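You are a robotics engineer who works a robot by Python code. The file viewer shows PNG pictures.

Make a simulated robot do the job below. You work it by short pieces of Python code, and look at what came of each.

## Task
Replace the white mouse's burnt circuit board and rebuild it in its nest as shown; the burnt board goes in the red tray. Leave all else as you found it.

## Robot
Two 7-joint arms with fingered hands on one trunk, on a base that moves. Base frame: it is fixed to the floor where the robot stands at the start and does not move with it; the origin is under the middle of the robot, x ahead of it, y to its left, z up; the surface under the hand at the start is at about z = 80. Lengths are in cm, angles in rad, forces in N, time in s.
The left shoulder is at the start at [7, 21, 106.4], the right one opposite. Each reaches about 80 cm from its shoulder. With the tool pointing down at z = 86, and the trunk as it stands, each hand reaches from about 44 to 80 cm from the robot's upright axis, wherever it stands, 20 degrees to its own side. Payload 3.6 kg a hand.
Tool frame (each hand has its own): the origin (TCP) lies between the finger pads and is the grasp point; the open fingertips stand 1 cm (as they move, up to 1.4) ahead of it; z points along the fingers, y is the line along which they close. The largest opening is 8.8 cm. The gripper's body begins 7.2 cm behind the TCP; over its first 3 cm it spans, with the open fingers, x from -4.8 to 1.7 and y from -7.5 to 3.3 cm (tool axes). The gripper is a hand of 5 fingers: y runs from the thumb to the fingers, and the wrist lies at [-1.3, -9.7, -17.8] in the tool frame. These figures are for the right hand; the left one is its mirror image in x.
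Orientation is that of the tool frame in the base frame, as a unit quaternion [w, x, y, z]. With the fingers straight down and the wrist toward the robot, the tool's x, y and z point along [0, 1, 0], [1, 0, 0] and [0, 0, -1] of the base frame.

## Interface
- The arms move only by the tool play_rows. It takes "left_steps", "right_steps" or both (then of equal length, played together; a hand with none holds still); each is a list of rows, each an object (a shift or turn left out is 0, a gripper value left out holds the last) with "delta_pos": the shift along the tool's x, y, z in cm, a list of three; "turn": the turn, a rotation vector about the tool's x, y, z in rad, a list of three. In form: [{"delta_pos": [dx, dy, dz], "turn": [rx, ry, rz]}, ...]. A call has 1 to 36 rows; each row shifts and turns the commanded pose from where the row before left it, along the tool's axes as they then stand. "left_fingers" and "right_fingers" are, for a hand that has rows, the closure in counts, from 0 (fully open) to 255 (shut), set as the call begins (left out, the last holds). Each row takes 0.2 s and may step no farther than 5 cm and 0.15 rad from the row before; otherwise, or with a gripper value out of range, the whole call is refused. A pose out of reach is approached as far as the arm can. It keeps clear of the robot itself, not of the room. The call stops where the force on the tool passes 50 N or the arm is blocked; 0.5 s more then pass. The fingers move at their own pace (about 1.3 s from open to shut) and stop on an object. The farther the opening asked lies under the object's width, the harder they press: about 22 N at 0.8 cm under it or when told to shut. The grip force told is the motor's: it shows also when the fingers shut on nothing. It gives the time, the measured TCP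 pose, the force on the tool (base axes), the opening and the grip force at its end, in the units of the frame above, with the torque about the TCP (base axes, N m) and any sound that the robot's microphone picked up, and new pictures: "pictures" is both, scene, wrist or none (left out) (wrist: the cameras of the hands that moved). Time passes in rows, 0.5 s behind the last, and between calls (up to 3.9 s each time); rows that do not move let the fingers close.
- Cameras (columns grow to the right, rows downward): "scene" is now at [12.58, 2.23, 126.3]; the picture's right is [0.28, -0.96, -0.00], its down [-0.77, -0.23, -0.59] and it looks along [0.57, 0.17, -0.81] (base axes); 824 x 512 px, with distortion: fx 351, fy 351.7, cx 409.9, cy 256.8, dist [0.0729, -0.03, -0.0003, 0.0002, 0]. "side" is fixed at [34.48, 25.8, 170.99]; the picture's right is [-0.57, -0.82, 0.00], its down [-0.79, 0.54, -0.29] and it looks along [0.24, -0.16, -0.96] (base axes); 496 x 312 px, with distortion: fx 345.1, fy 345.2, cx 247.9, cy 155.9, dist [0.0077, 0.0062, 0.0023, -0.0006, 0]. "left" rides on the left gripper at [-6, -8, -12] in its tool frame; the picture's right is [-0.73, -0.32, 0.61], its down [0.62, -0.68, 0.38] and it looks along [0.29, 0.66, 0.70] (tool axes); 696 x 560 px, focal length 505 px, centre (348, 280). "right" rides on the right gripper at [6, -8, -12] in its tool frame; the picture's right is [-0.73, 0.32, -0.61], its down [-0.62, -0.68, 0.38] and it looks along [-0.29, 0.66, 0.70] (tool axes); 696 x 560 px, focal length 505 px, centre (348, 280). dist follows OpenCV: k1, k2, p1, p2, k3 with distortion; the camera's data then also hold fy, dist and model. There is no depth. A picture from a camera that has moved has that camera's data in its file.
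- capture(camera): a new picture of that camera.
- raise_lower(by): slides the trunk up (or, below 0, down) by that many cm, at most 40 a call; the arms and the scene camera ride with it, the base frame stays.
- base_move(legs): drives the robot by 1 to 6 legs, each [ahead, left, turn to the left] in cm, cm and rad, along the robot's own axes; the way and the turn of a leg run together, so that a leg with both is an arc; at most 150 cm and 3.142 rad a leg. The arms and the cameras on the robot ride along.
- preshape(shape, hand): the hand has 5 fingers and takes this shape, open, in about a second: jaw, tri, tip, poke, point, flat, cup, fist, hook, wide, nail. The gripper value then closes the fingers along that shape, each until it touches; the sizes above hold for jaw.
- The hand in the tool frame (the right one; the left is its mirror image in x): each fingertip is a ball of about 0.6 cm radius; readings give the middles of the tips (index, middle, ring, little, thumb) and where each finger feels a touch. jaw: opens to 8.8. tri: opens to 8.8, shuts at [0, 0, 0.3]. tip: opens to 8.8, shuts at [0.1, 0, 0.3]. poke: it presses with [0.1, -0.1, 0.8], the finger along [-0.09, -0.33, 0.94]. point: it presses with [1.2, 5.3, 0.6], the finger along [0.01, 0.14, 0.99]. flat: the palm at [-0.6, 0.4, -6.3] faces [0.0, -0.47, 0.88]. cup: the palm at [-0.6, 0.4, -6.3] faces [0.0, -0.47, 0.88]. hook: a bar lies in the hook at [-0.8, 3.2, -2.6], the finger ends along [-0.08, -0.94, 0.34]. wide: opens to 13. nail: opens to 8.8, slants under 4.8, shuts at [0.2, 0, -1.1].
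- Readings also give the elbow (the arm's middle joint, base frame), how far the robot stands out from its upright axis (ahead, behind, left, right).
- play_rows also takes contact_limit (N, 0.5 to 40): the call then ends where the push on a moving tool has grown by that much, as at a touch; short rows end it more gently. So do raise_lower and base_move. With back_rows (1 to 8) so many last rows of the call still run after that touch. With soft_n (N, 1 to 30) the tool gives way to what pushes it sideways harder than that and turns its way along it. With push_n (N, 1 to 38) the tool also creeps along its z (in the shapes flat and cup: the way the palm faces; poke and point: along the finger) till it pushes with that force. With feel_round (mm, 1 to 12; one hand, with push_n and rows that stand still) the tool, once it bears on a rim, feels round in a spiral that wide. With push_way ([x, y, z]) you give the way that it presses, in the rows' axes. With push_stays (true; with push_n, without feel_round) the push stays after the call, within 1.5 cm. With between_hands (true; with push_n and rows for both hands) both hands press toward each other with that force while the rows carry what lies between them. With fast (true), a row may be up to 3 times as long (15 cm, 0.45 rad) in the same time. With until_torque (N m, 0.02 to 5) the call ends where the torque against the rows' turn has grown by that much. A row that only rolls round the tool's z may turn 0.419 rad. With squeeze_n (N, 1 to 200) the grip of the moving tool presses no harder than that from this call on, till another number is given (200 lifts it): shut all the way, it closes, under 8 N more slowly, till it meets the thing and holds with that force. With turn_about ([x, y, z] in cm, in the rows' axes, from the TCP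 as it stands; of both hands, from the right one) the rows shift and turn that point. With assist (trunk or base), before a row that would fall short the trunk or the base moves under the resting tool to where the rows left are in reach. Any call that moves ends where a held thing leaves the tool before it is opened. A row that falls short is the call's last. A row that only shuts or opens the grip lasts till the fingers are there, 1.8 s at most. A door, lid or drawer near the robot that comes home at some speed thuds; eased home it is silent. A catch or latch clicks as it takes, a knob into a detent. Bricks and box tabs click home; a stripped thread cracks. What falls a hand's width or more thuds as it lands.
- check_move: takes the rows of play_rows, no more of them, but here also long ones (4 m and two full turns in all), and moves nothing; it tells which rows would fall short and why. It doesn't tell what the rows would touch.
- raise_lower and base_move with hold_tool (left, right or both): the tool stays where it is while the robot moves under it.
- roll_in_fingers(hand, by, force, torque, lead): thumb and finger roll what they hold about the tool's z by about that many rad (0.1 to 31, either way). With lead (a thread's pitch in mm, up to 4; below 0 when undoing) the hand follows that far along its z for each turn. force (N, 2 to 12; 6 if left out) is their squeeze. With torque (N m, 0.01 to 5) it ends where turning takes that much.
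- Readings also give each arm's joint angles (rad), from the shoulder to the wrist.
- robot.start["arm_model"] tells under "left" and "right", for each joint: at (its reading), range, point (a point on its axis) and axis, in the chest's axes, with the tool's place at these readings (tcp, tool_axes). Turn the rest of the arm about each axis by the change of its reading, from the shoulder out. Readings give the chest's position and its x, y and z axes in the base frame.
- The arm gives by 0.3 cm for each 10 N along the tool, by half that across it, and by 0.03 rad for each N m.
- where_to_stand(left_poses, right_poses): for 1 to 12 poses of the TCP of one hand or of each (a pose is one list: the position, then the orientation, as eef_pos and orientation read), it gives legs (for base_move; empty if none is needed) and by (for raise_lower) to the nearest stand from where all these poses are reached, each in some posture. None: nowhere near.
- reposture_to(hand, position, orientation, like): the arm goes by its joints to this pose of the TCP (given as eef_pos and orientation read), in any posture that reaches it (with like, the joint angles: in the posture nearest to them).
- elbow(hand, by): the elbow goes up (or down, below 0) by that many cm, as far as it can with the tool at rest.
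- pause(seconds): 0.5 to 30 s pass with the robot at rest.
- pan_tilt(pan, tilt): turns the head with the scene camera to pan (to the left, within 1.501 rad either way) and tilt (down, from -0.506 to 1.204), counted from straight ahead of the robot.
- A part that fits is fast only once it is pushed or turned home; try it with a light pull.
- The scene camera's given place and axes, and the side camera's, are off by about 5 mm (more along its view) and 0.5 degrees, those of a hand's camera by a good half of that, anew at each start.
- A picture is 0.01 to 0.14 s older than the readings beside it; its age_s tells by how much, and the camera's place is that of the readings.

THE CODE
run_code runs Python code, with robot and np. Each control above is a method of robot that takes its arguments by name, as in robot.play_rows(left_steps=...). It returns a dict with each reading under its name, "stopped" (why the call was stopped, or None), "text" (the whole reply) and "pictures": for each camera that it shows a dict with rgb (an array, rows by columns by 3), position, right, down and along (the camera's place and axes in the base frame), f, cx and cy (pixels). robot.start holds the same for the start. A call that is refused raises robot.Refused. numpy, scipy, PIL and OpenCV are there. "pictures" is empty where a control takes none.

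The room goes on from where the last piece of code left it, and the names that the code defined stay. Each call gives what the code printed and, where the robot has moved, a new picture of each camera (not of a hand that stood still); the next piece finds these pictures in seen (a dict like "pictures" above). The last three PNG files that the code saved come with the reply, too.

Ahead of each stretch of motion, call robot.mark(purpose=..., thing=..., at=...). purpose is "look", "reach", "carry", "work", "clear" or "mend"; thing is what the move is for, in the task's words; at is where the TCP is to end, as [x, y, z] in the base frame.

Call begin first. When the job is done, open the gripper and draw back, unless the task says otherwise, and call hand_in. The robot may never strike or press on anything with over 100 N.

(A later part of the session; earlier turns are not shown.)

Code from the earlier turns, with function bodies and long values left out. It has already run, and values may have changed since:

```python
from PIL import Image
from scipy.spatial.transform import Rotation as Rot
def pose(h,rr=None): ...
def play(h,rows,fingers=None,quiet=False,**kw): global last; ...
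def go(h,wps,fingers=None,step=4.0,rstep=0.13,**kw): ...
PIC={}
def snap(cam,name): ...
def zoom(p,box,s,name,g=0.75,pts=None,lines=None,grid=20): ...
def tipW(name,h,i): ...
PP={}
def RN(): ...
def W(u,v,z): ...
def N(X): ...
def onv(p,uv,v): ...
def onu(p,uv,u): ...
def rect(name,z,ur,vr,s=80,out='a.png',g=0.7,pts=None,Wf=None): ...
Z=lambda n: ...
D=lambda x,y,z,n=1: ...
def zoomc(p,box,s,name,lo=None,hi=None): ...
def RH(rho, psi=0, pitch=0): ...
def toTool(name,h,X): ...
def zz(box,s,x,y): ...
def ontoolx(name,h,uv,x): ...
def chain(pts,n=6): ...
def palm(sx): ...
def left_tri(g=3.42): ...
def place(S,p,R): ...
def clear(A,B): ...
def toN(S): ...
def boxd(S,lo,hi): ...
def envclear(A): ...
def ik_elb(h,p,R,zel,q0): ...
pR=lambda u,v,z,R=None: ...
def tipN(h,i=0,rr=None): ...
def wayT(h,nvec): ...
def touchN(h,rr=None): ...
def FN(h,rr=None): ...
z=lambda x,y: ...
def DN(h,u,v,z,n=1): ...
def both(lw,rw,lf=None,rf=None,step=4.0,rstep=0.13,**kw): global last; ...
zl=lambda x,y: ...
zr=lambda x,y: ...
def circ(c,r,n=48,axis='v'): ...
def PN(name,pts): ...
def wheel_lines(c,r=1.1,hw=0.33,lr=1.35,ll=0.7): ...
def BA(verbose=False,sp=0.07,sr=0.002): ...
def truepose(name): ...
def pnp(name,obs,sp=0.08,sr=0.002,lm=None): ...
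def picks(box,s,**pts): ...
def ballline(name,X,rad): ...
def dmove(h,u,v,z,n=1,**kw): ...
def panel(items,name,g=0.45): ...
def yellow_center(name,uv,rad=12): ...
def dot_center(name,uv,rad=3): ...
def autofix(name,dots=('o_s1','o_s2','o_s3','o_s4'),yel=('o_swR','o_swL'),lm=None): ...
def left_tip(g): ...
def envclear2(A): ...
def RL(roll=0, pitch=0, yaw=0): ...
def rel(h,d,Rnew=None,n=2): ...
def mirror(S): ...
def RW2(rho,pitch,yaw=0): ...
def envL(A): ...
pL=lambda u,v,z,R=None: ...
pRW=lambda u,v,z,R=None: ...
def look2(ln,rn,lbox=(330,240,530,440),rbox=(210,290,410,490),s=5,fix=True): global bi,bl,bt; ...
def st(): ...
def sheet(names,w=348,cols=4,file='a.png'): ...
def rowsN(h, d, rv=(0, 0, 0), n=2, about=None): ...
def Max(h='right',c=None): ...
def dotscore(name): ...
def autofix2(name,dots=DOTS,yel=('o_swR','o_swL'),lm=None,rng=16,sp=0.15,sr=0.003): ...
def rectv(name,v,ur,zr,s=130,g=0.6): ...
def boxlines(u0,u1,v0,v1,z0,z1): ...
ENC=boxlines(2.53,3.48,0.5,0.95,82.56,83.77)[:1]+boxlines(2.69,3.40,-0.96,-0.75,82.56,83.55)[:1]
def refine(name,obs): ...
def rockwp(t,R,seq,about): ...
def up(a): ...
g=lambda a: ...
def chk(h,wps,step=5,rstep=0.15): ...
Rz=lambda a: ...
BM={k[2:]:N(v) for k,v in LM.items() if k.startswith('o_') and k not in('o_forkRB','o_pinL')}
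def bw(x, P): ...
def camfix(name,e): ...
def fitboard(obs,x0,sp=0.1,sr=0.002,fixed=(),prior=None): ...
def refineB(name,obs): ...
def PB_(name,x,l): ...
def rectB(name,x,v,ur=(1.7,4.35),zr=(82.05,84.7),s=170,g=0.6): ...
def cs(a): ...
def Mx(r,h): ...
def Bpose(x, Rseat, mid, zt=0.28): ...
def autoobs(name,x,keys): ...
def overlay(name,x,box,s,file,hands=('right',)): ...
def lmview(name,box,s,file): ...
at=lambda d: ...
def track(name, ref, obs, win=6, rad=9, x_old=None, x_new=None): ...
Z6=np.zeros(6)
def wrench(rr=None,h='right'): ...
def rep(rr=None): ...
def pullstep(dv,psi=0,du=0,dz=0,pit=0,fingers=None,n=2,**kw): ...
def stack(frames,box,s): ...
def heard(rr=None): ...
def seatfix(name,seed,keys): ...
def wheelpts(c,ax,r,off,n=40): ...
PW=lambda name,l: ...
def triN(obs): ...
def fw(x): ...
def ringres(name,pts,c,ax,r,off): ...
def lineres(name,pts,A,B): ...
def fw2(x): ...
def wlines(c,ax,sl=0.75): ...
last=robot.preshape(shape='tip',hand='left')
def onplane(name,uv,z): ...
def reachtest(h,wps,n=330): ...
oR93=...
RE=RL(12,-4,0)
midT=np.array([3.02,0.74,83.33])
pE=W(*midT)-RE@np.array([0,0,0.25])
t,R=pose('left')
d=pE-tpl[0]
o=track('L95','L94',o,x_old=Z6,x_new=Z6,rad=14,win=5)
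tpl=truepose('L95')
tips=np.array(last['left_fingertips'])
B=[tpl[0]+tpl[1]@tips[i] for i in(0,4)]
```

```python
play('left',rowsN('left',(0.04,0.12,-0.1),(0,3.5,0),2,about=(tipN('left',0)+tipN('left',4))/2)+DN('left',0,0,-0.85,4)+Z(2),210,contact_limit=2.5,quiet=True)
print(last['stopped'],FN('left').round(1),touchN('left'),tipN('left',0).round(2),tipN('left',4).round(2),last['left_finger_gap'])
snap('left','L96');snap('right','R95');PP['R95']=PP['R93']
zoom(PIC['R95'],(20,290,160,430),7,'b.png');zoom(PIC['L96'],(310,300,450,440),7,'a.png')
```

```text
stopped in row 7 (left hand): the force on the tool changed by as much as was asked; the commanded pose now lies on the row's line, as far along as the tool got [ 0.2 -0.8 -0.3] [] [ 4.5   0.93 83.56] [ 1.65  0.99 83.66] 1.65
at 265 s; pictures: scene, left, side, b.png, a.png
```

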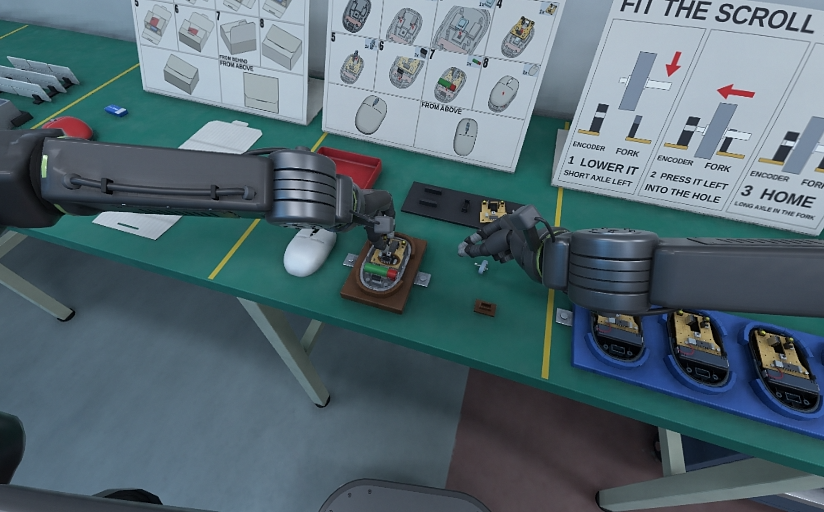

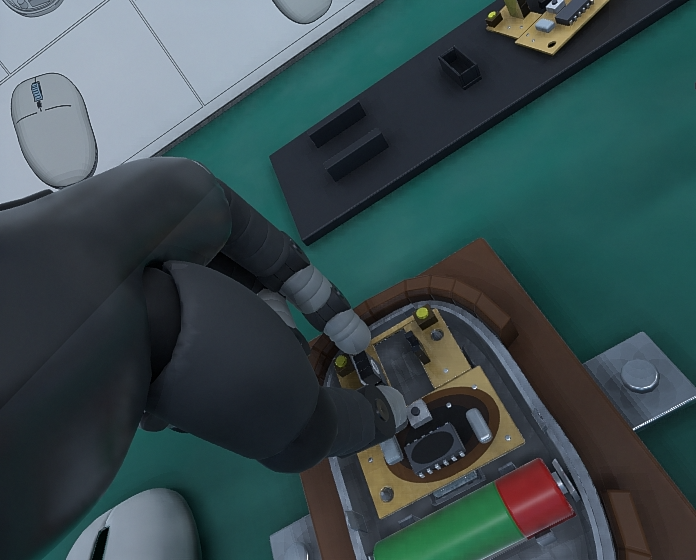

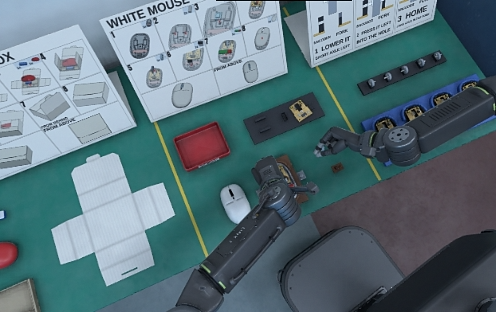

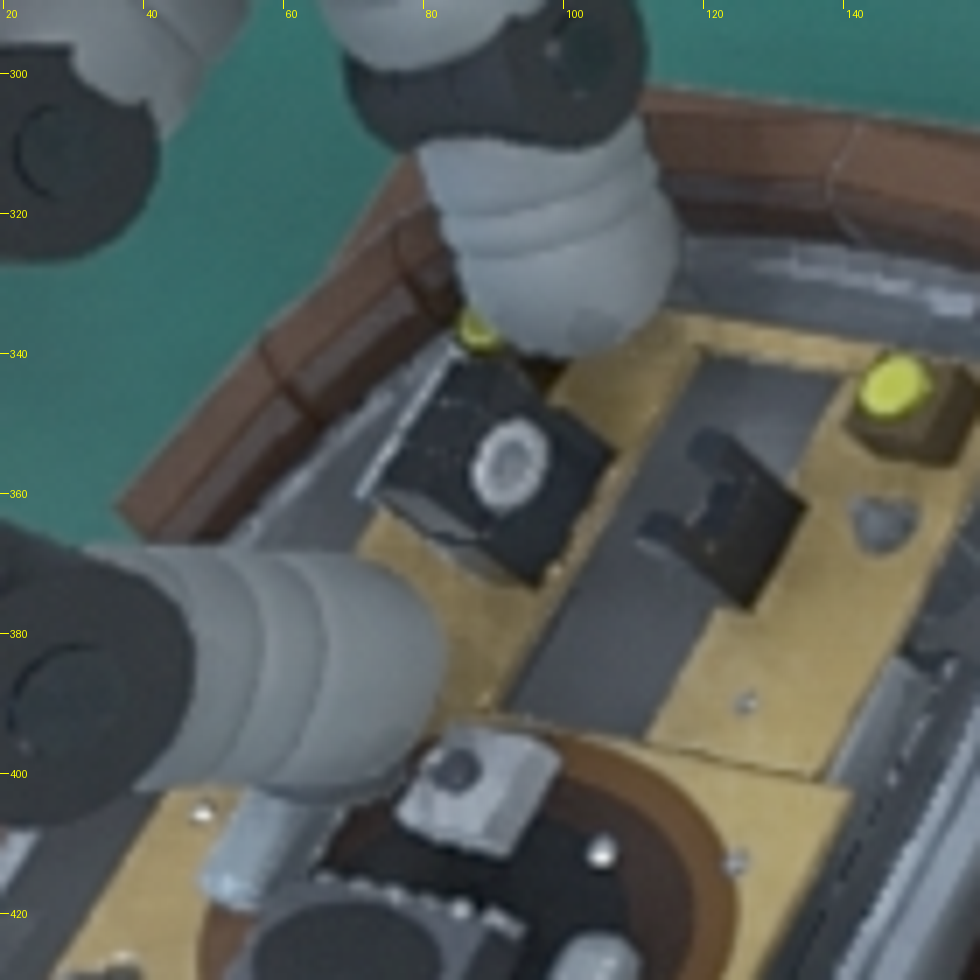

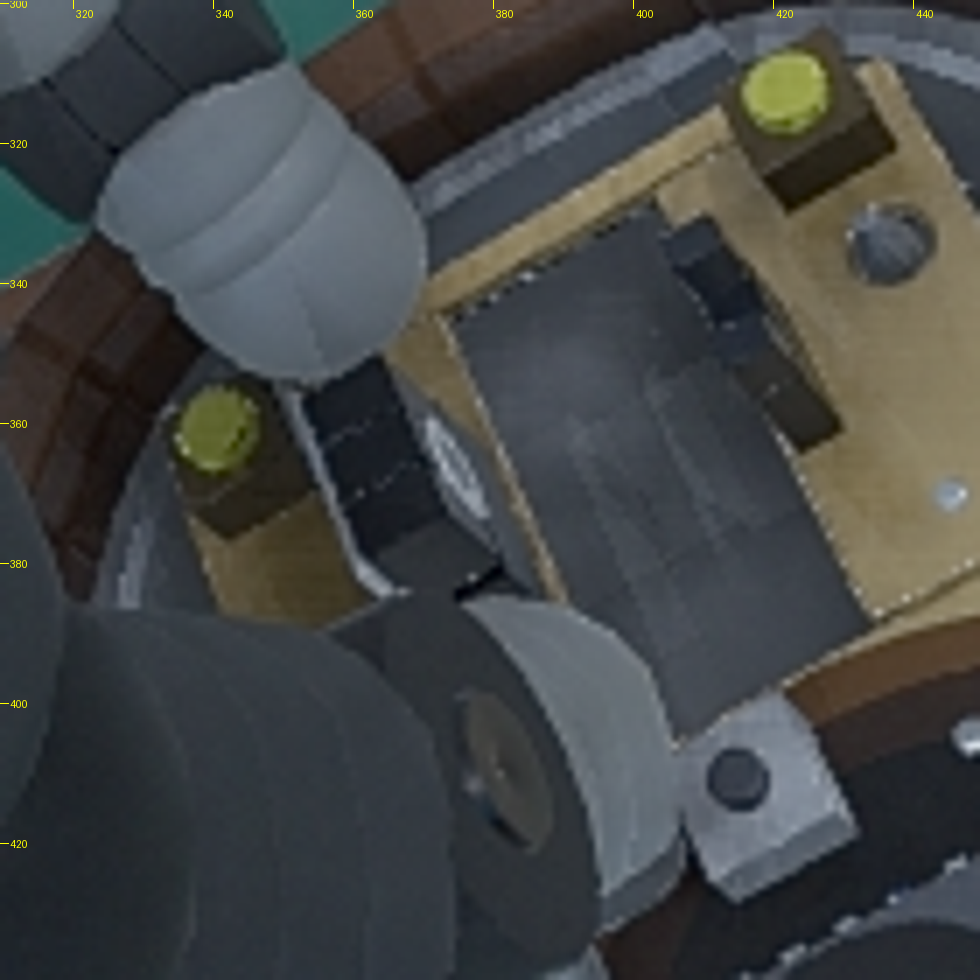

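```python
o=refineB('L96',picks((310,300),7,swR=(787,92),swL=(216,428),s1=(950,494),s2=(972,738)))
print(seatfix('L96',o,['s4','s3','l3']))
tpl=truepose('L96');tips=np.array(last['left_fingertips']);B=[N(tpl[0]+tpl[1]@tips[i]) for i in(0,4)];print(np.round(B,2))
m=(B[0]+B[1])/2;d=np.array([3.02,0.76,83.3])-m;print(d.round(2))
d=np.clip(d,-0.3,0.3)
play('left',DN('left',d[0],d[1],0,2)+DN('left',0,0,d[2],2)+Z(2),220,contact_limit=3,quiet=True)
print(last['stopped'],FN('left').round(1),touchN('left'),tipN('left',0).round(2),tipN('left',4).round(2),last['left_finger_gap'])
snap('left','L97');snap('right','R96');PP['R96']=PP['R93']
zoom(PIC['R96'],(20,290,160,430),7,'b.png');zoom(PIC['L97'],(310,300,450,440),7,'a.png')
```

```text
{'o_s4': [0.2, 0.2], 'o_s3': [-0.0, -0.3], 'o_l3': [0.1, 0.1], 'o_swR': [-0.4, -0.0], 'o_swL': [-0.1, -0.2], 'o_s1': [0.3, 0.5], 'o_s2': [-0.2, -0.0]}
[[ 4.34  0.85 83.41]
 [ 1.49  0.9  83.51]]
[ 0.1  -0.12 -0.16]
None [0.3 0.1 1.8] [(4, [1.85, 0.49, 83.01], [-0.22, -0.42, -0.25])] [ 4.43  0.86 83.18] [ 2.07  0.91 83.26] 1.05
at 267 s; pictures: scene, left, side, b.png, a.png
```

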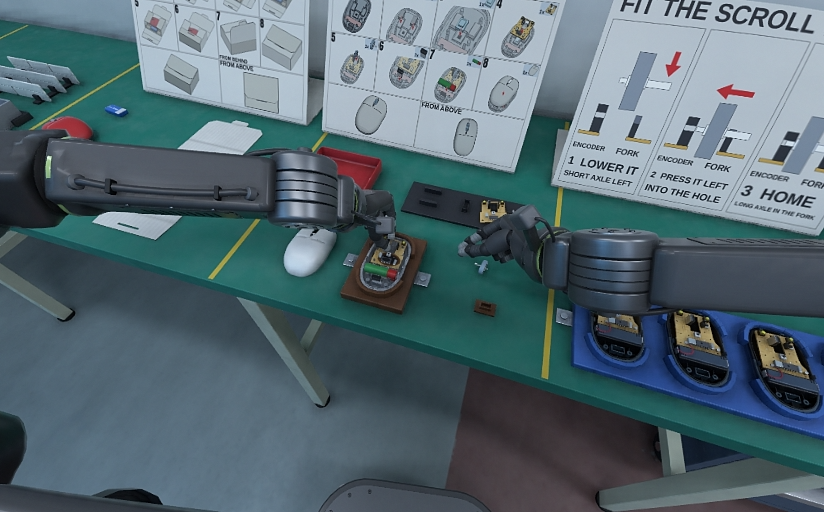

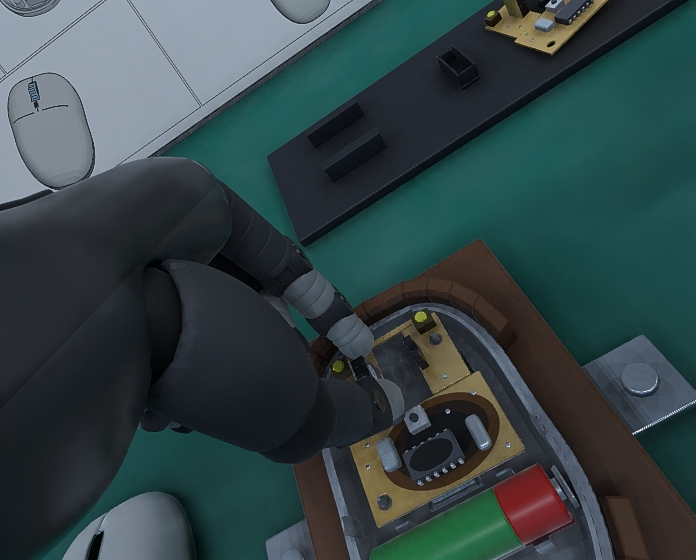

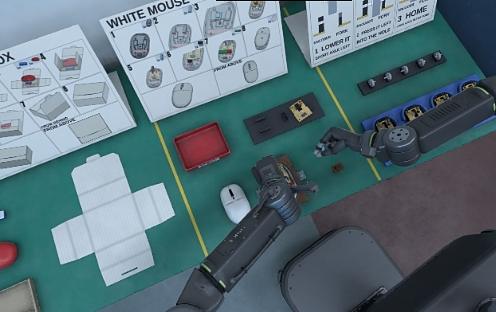

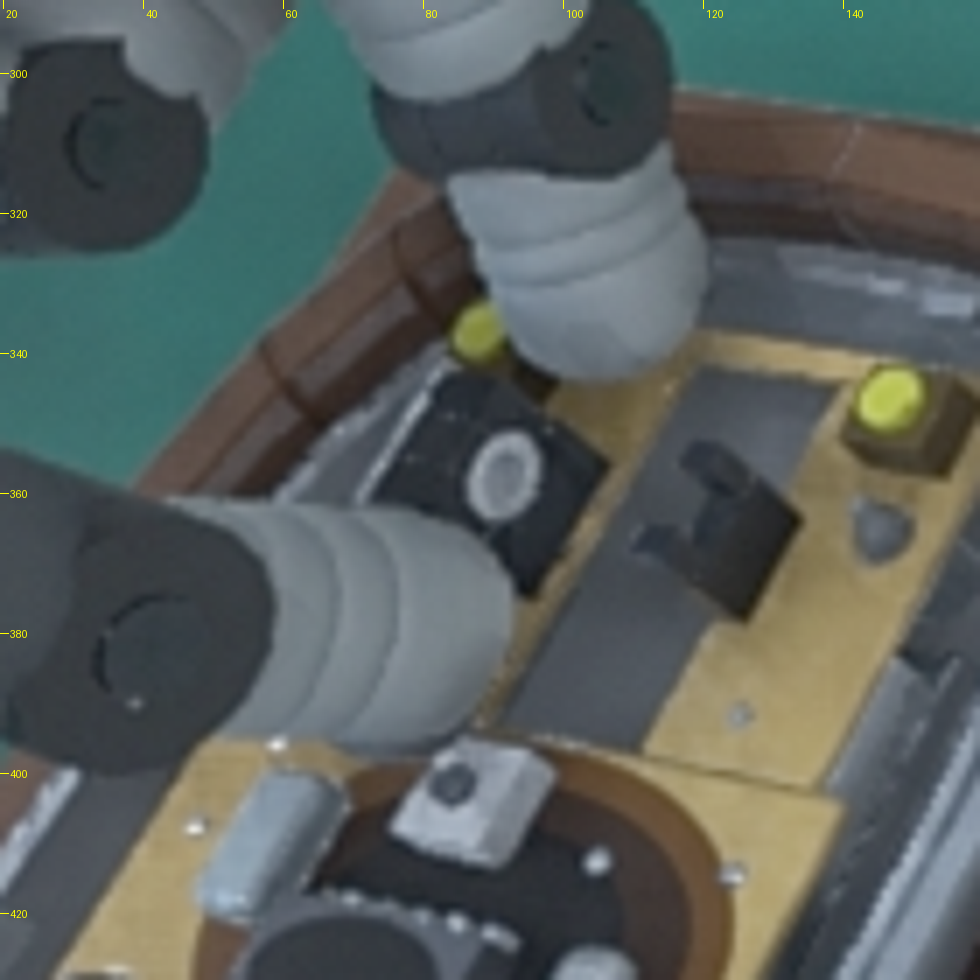

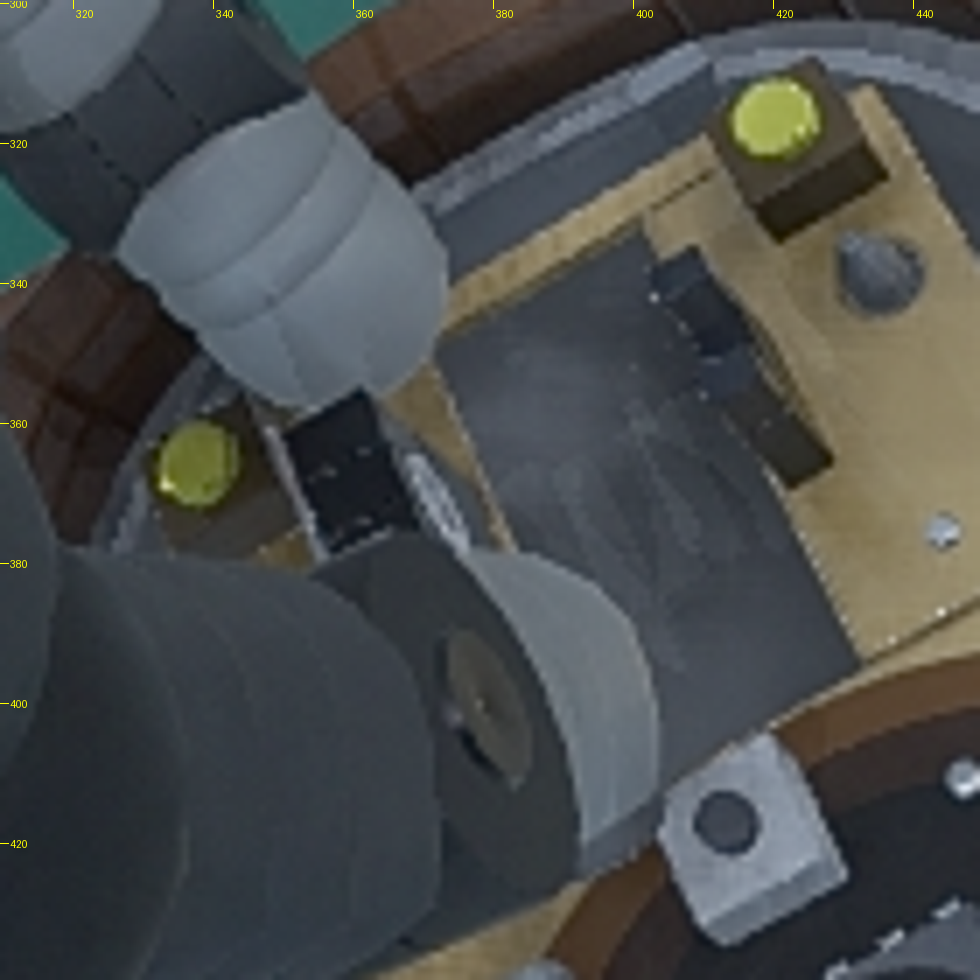

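```python
play('left',DN('left',0,0.09,0.03,1)+Z(4),255,squeeze_n=6,quiet=True)
print(last['left_finger_gap'],last['left_gripper_force'],FN('left').round(1),touchN('left'),tipN('left',0).round(2),tipN('left',4).round(2))
snap('left','L98');snap('right','R97')
GRIP_E=pose('left')
ok=np.linalg.norm(tipN('left',0)-tipN('left',4))>1.55
print(ok)
if ok:
    robot.mark(purpose='carry',thing='burnt circuit board',at=W(18,15.7,81.8).tolist())
    play('left',DN('left',0,0,0.7,2)+DN('left',0,0,1.3,2),contact_limit=4,quiet=True)
    print(last['stopped'],last['left_finger_gap'],FN('left').round(1),touchN('left'))
    snap('left','L99');snap('right','R98')
    zoom(PIC['R98'],(0,240,200,440),5,'b.png');zoom(PIC['L99'],(290,290,530,530),4,'a.png')
```

```text
0.53 6.3 [ 0.2 -0.1  0.8] [(0, [3.59, 0.62, 83.32], [-0.32, -0.12, -0.03]), (4, [2.67, 0.78, 83.32], [0.43, -0.02, -0.07])] [ 3.91  0.75 83.35] [ 2.24  0.8  83.39]
True
None 0.45 [-0.3  0.3  0. ] [(0, [3.34, 0.62, 85.25], [-0.39, -0.02, 0.06]), (4, [2.45, 0.82, 85.33], [0.48, 0.04, -0.05])]
at 270 s; pictures: scene, left, side, b.png, a.png
```

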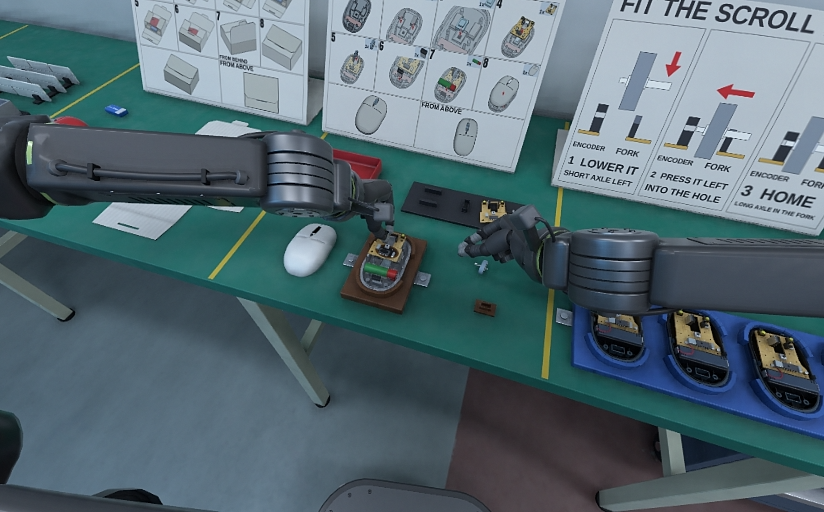

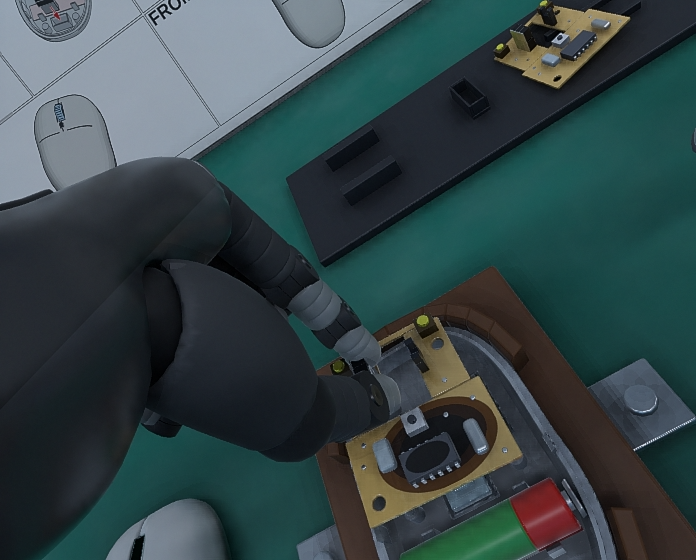

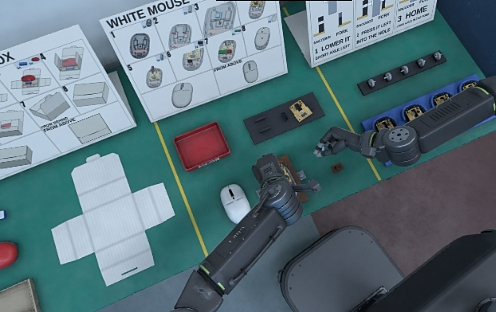

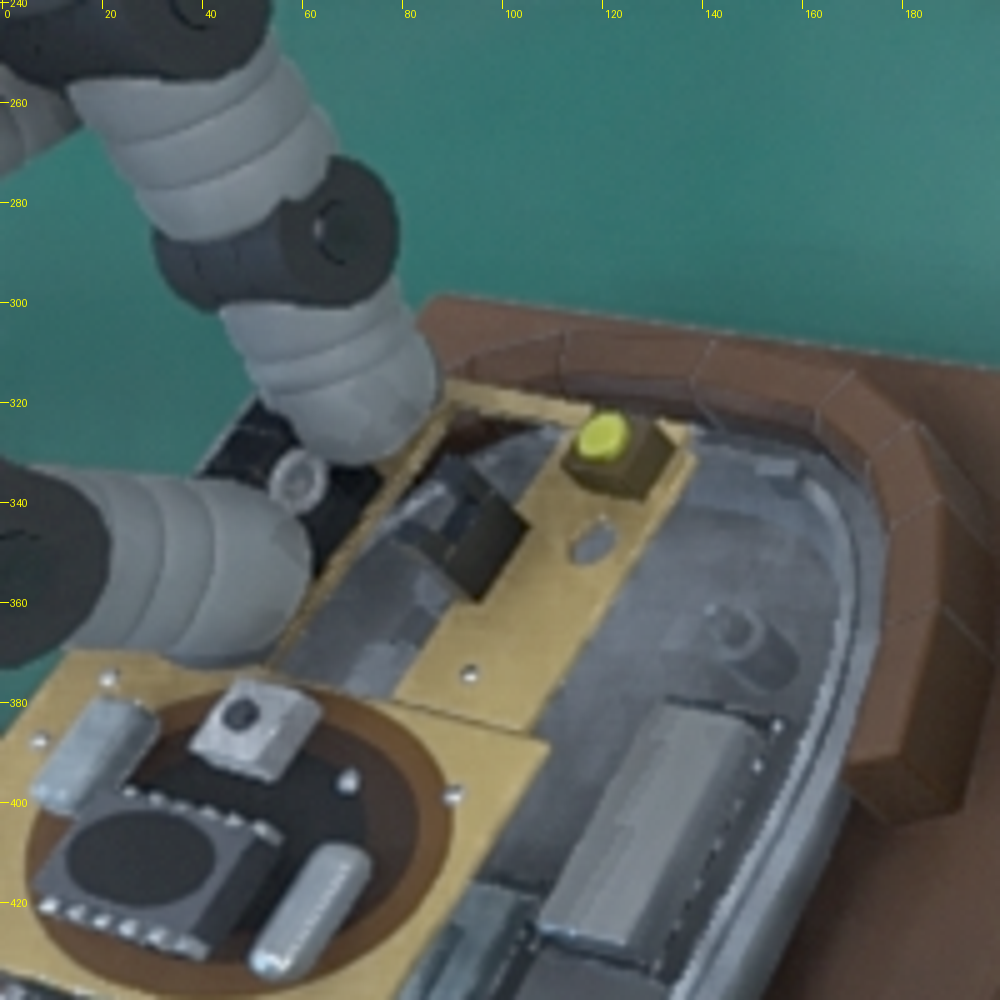

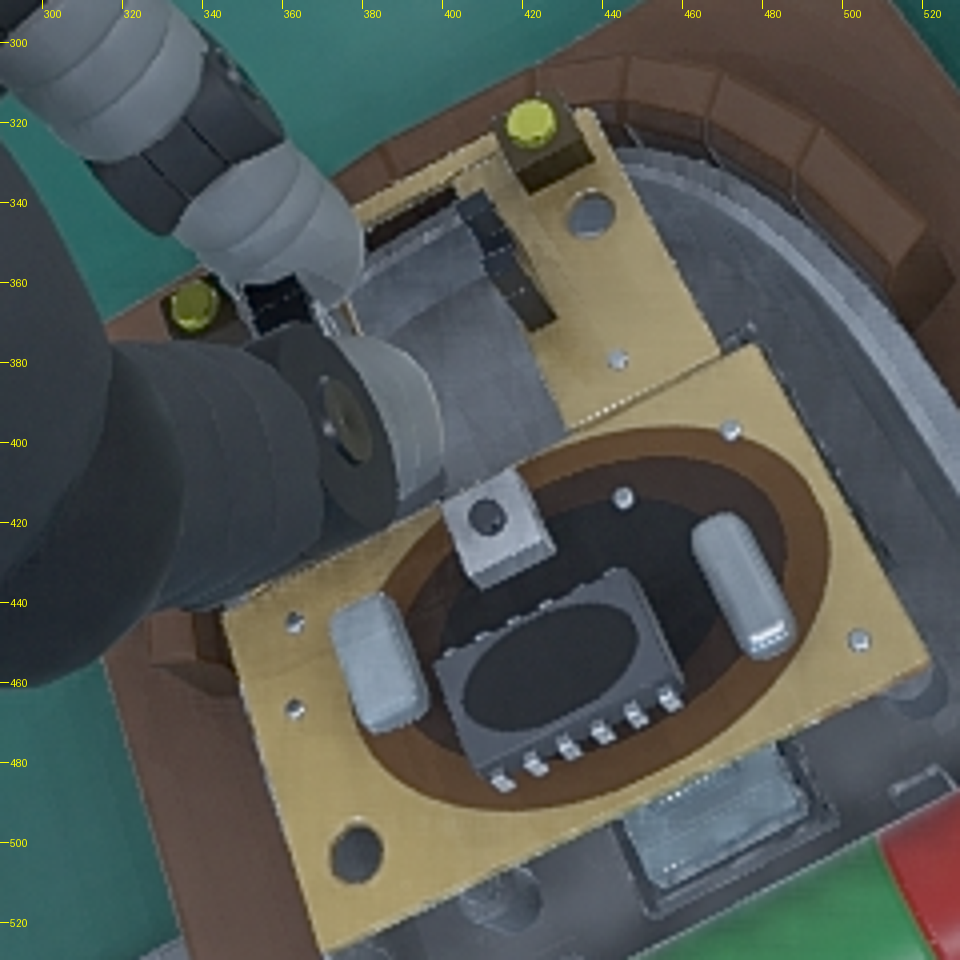

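```python
t,R=pose('left');RE=R.copy()
go('left',[(W(6,4,86.6),R,2),(W(15.5,13.3,86.3),R,4),(W(18.4,16.1,84.8),R,2),(W(18.6,16.3,82.6),R,2)],quiet=True)
print(last['stopped'],last['left_finger_gap'],FN('left').round(1))
snap('left','L100')
Image.fromarray(PIC['L100']['rgb']).save('a.png')
```

```text
None 0.45 [ 0.7 -0.1  0.4]
at 272 s; pictures: scene, left, side, a.png
```

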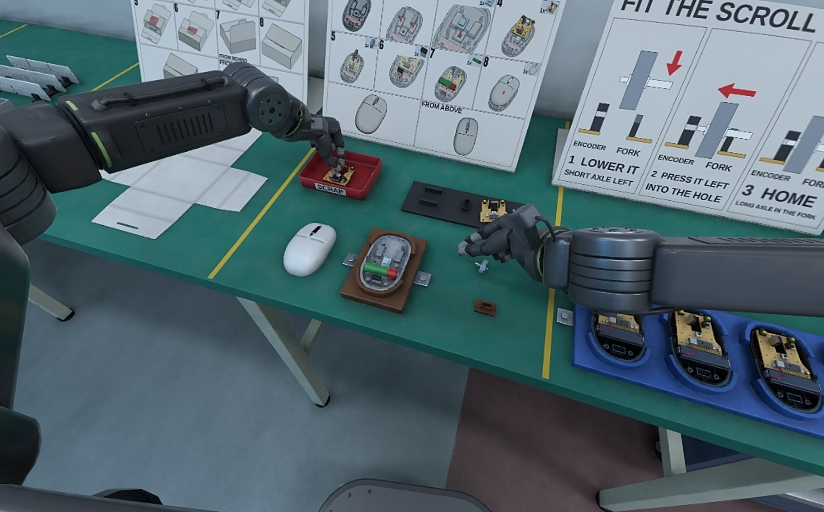

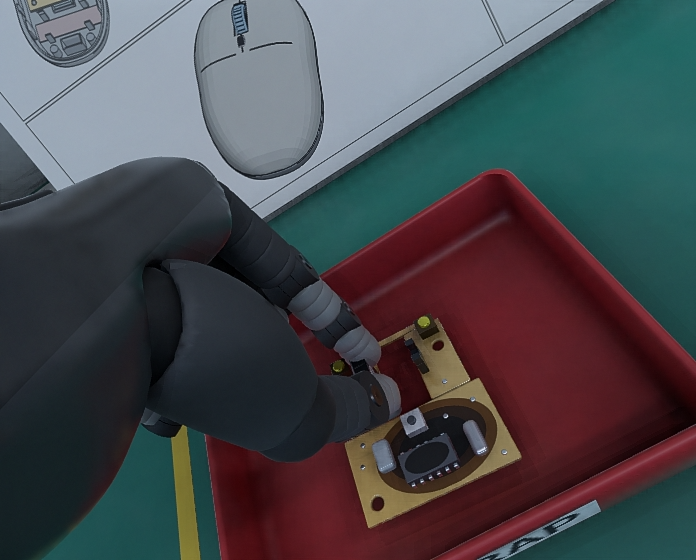

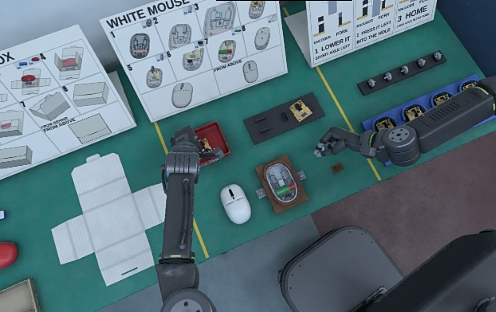

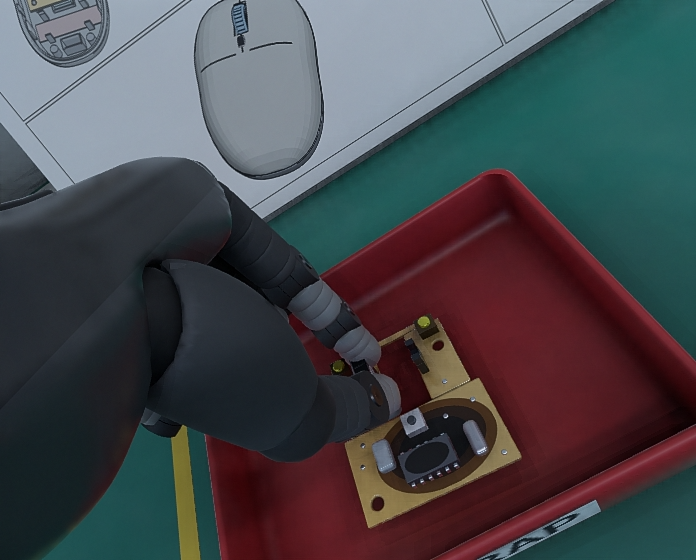

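```python
play('left',DN('left',0,0,-1.5,6),contact_limit=2,quiet=True)
print(last['stopped'],N(pose('left')[0]).round(2),FN('left').round(1),last['left_finger_gap'])
zoom(PIC['L92'],(460,25,620,135),7,'a.png');zoom(PIC['R65'],(395,90,535,205),8,'b.png');zoom(PIC['L65'],(300,150,430,250),8,'c.png')
```

```text
stopped in row 6 (left hand): the force on the tool changed by as much as was asked; the commanded pose now lies on the row's line, as far along as the tool got [18.8  16.42 81.66] [0.3 0.2 0.9] 0.45
at 274 s; pictures: scene, left, side, a.png, b.png, c.png
```

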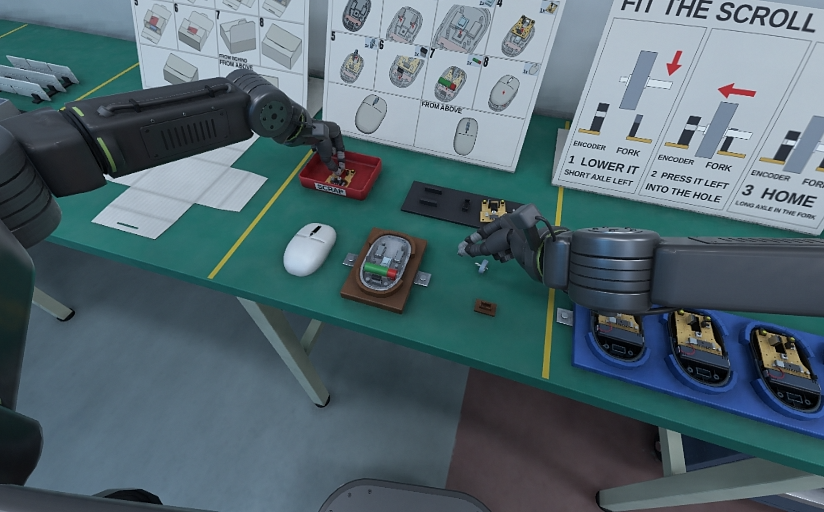

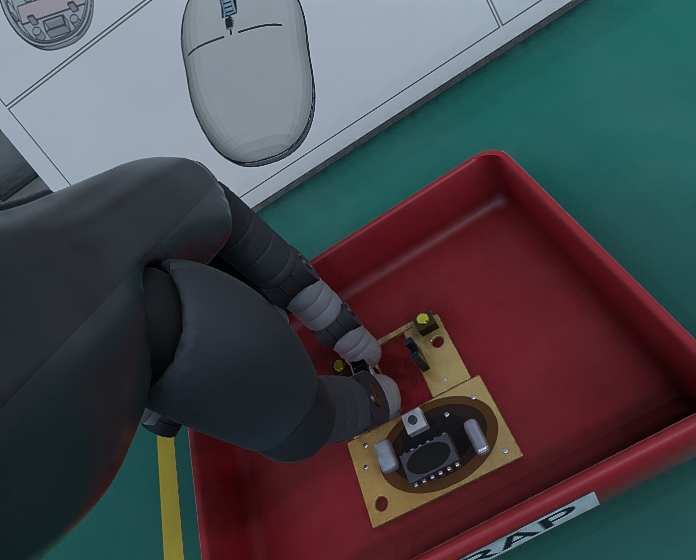

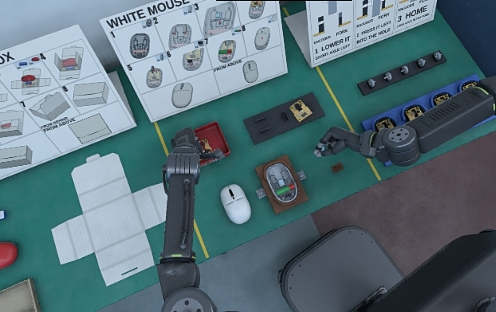

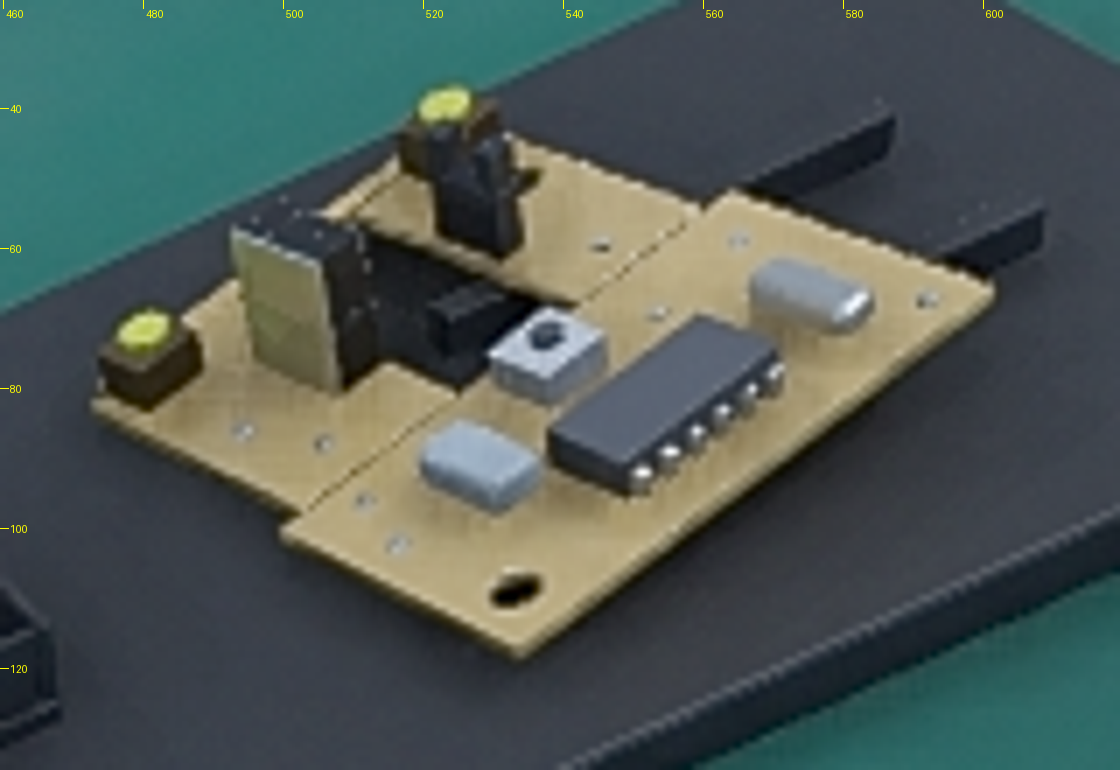

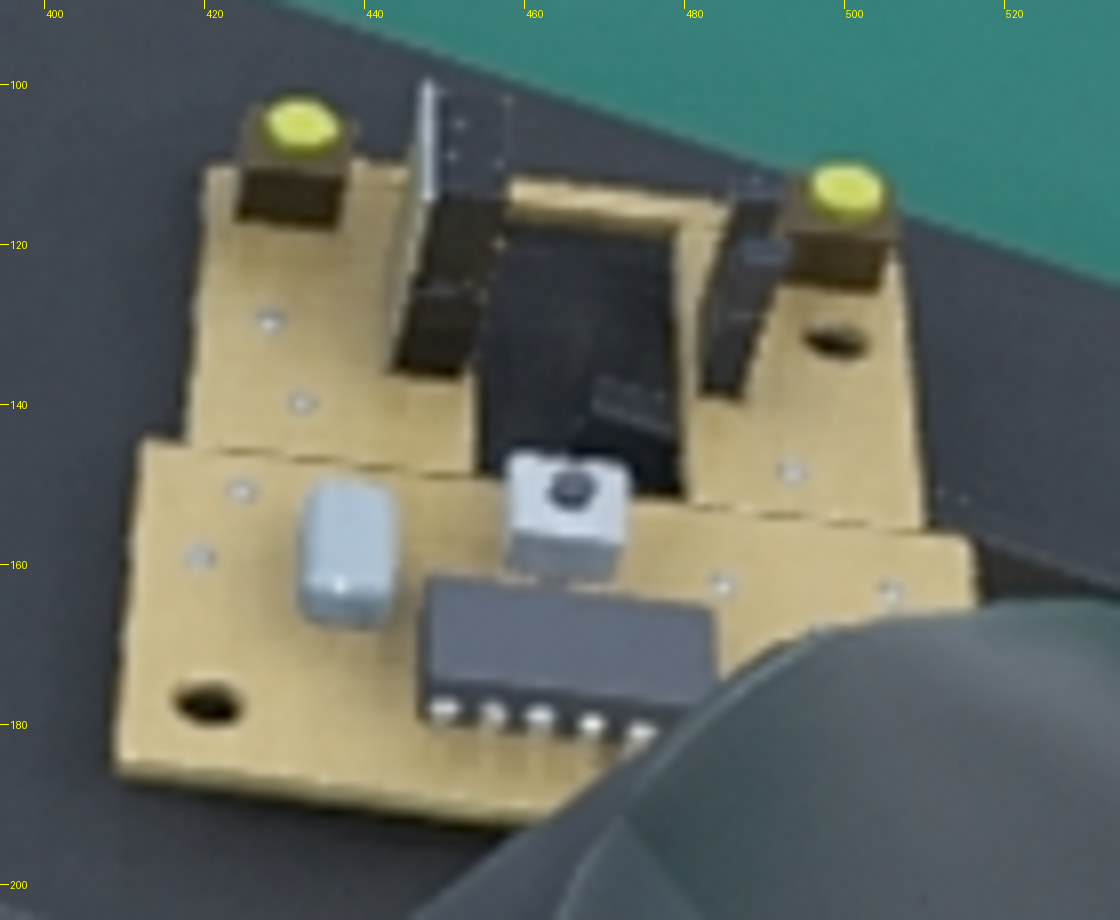

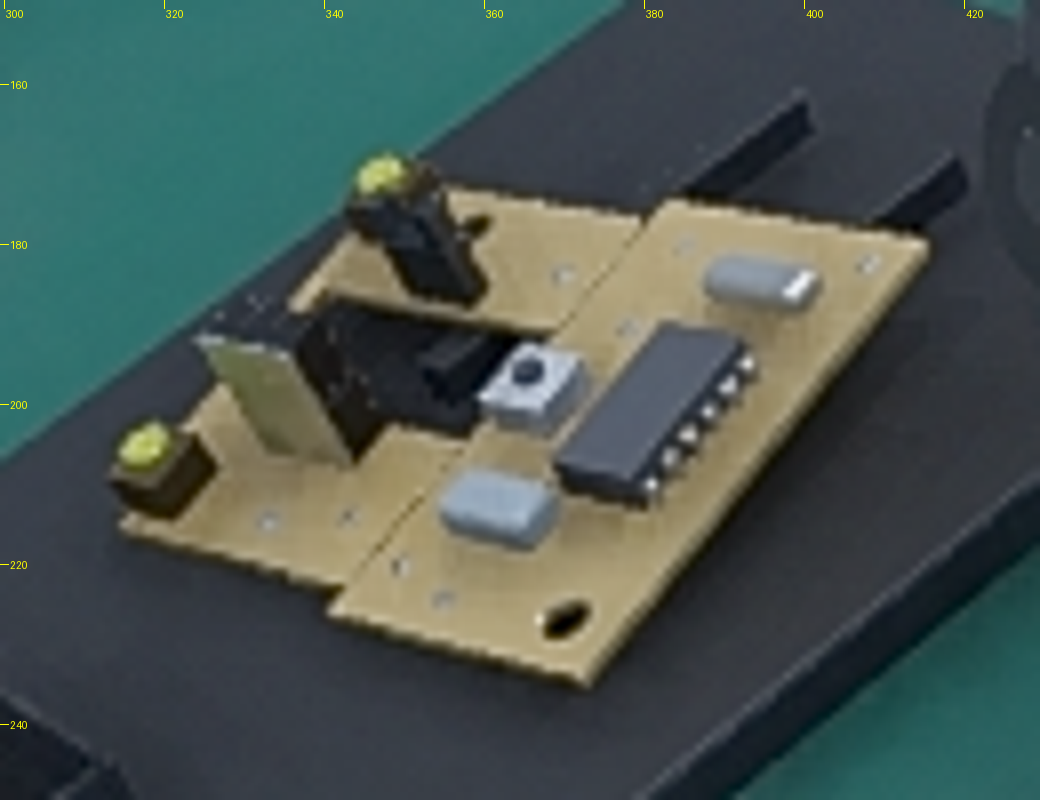

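```python
o1=refineB('L92',picks((460,25),7,swR=(446,101),swL=(143,329),dpi=(547,333),s1=(601,244),s2=(658,313),s3=(928,299),s4=(738,240),l1=(324,442),l2=(365,500),l3=(399,544),hL=(516,590),RL=(519,650),RR=(996,287),stR=(728,188),stL=(281,529)))
o2=refineB('R65',picks((395,90),8,swR=(848,187),swL=(302,123),dpi=(572,487),s1=(792,471),s2=(722,583),s4=(891,593),l1=(302,403),l2=(242,490),l3=(201,557),hL=(209,704),hR=(836,340),RL=(113,762),stR=(972,535),stL=(141,438)))
o3=refineB('L65',picks((300,150),8,swR=(381,171),swL=(142,440),dpi=(528,369),s1=(563,274),s2=(628,328),s3=(868,262),s4=(686,247),l1=(348,516),l2=(400,566),l3=(445,598),hL=(566,620),RL=(586,678),RR=(930,240),stR=(667,198),stL=(327,608)))
PPsave={k:PP[k].copy() for k in('L92',)}
XN=fitboard({'L92':o1,'R65':o2,'L65':o3},np.array([14.8,-13.5,-1.7,-0.1,0,0.2]),sp=0.12,sr=0.003,fixed=('L92',))
PP.update(PPsave)
print('encoder mid',N(bw(XN,(3.02,0.74,83.33))).round(2),{k:N(bw(XN,BM[k])).round(2).tolist() for k in('RL','RR','stL','stR','swL','swR')})
```

```text
L92 [ 0.08  0.23 -0.15] {'swR': [0.0, -0.1], 'swL': [-0.1, -0.3], 'dpi': [-0.2, 0.1], 's1': [0.6, 0.7], 's2': [-0.0, 0.1], 's3': [-0.2, -0.1], 's4': [0.7, -0.2], 'l1': [-0.4, -0.3], 'l2': [0.1, -1.0], 'l3': [0.2, -0.7], 'hL': [-0.2, 0.0], 'RL': [-0.4, 0.1], 'RR': [0.1, 0.3], 'stR': [0.6, 0.5], 'stL': [-0.2, 0.4]}
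R65 [-0.02 -0.01  0.09] {'swR': [0.0, -0.2], 'swL': [-0.5, -0.0], 'dpi': [-0.1, 0.1], 's1': [0.1, 0.1], 's2': [0.3, -0.3], 's4': [0.6, -0.8], 'l1': [-0.1, -0.1], 'l2': [0.1, -0.1], 'l3': [0.2, 0.1], 'hL': [-0.3, 0.1], 'hR': [-0.8, 0.1], 'RL': [0.3, -0.2], 'stR': [-0.5, 0.9], 'stL': [0.2, 0.9]}
L65 [-0.03  0.09 -0.01] {'swR': [-0.1, 0.1], 'swL': [-0.1, 0.1], 'dpi': [-0.1, 0.4], 's1': [-0.1, -0.4], 's2': [-0.8, -0.5], 's3': [-0.3, -0.3], 's4': [0.4, -0.2], 'l1': [-0.3, -0.0], 'l2': [0.2, -0.3], 'l3': [0.5, -0.5], 'hL': [0.2, 0.3], 'RL': [-0.2, 0.4], 'RR': [-0.1, 0.0], 'stR': [0.1, 0.2], 'stL': [0.5, 0.9]}
shift [ 15.12 -13.73  -1.36] rot deg [-7.2  2.7 10.5] sd [0.06 0.04 0.05] [0.2 0.2 0.2]
encoder mid [ 18.01 -12.69  81.8 ] {'RL': [13.98, -11.99, 81.08], 'RR': [14.81, -16.35, 81.61], 'stL': [16.47, -11.55, 80.91], 'stR': [17.28, -15.9, 81.47], 'swL': [18.85, -11.74, 81.4], 'swR': [19.43, -14.76, 81.76]}
at 274 s; pictures: none, as the robot has not moved
```

```python
midE=(3.02,0.76,83.33)
pN_,RN_=Bpose(XN,RE,midE,0.25)
up=RN()@Rot.from_rotvec(XN[3:6]).as_matrix()@np.array([0,0,1.])
t,R=pose('left')
wps=[(t+[0,0,0.15],R,2),(t+[0,0,2.0],R,2),(W(18.5,12,85.8),R,2),(W(18.1,-8,85.8),RN_,5),(pN_+2.6*up,RN_,2),(pN_+1.25*up,RN_,2)]
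print(reachtest('left',wps+[(pN_,RN_)]))
print('left camera',N(pN_+RN_@np.array([-6,-8,-12.])).round(1),'right knuckle',N(pose('right')[0]+pose('right')[1]@np.array([0,5,-8.])).round(1),'right camera',N(pose('right')[0]+pose('right')[1]@np.array([6,-8,-12.])).round(1))
```

```text
every row is in reach
left camera [ 11.1 -15.7  95.7] right knuckle [  8.2 -17.1  91. ] right camera [ -3.3 -15.5 100.2]
at 274 s; pictures: scene, side
```

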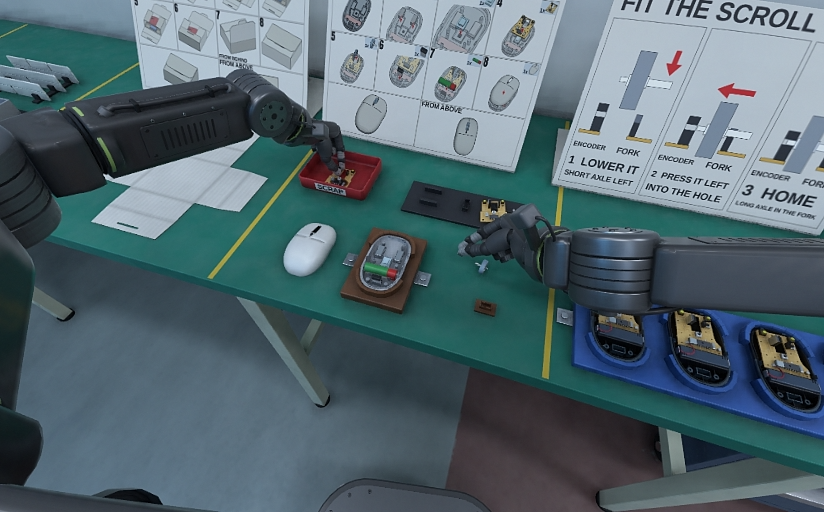

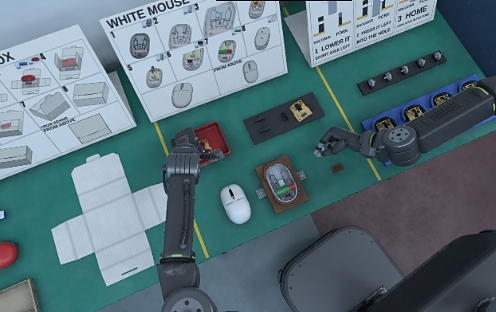

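```python
robot.mark(purpose='reach',thing='new circuit board',at=pN_.tolist())
tR,RR_=pose('right')
both(wps,[(tR,RR_,3),(W(0.3,-17.5,86.5),RR_,5)],lf=217,rf=166)
snap('left','L101');snap('right','R99')
overlay('L101',XN,(290,290,530,530),4,'a.png',('left',));overlay('R99',XN,(300,80,480,240),5.5,'b.png',('left',))
```

```text
left pos [59.73, -7.81, 83.22] yaw 0.1 z [-0.04, -0.327, -0.944] F [0.3, -0.5, -0.3] T [-0.01, -0.01, 0.04] gap 1.3 grip 0.1 tip
   tips [[-0.1, 1.23, 0.31], [0.61, -0.3, -3.9], [2.12, -0.5, -4.68], [3.14, -0.7, -5.28], [0.02, -1.27, 0.19]] q [1.56, 0.223, -1.731, 1.428, 1.021, -0.969, 1.546]
right pos [41.5, -9.46, 86.51] yaw -13.7 z [0.064, 0.752, -0.656] F [-0.3, -0.2, -0.2] T [0.01, 0.0, 0.02] gap 3.15 grip 0.0 tip
   tips [[0.05, 2.14, 0.27], [-0.67, -0.31, -4.01], [-2.15, -0.59, -4.69], [-3.02, -0.67, -5.14], [-0.05, -2.26, 0.17]] q [1.639, 1.175, -1.946, 2.499, -2.609, 0.787, -0.785]
   t 279.3 stopped None | left joints allow a turn about the tool's z of: [0.698, -1.222] | right joints allow a turn about the tool's z of: [5.236, -2.618]
at 279 s; pictures: scene, right, left, side, a.png, b.png
```

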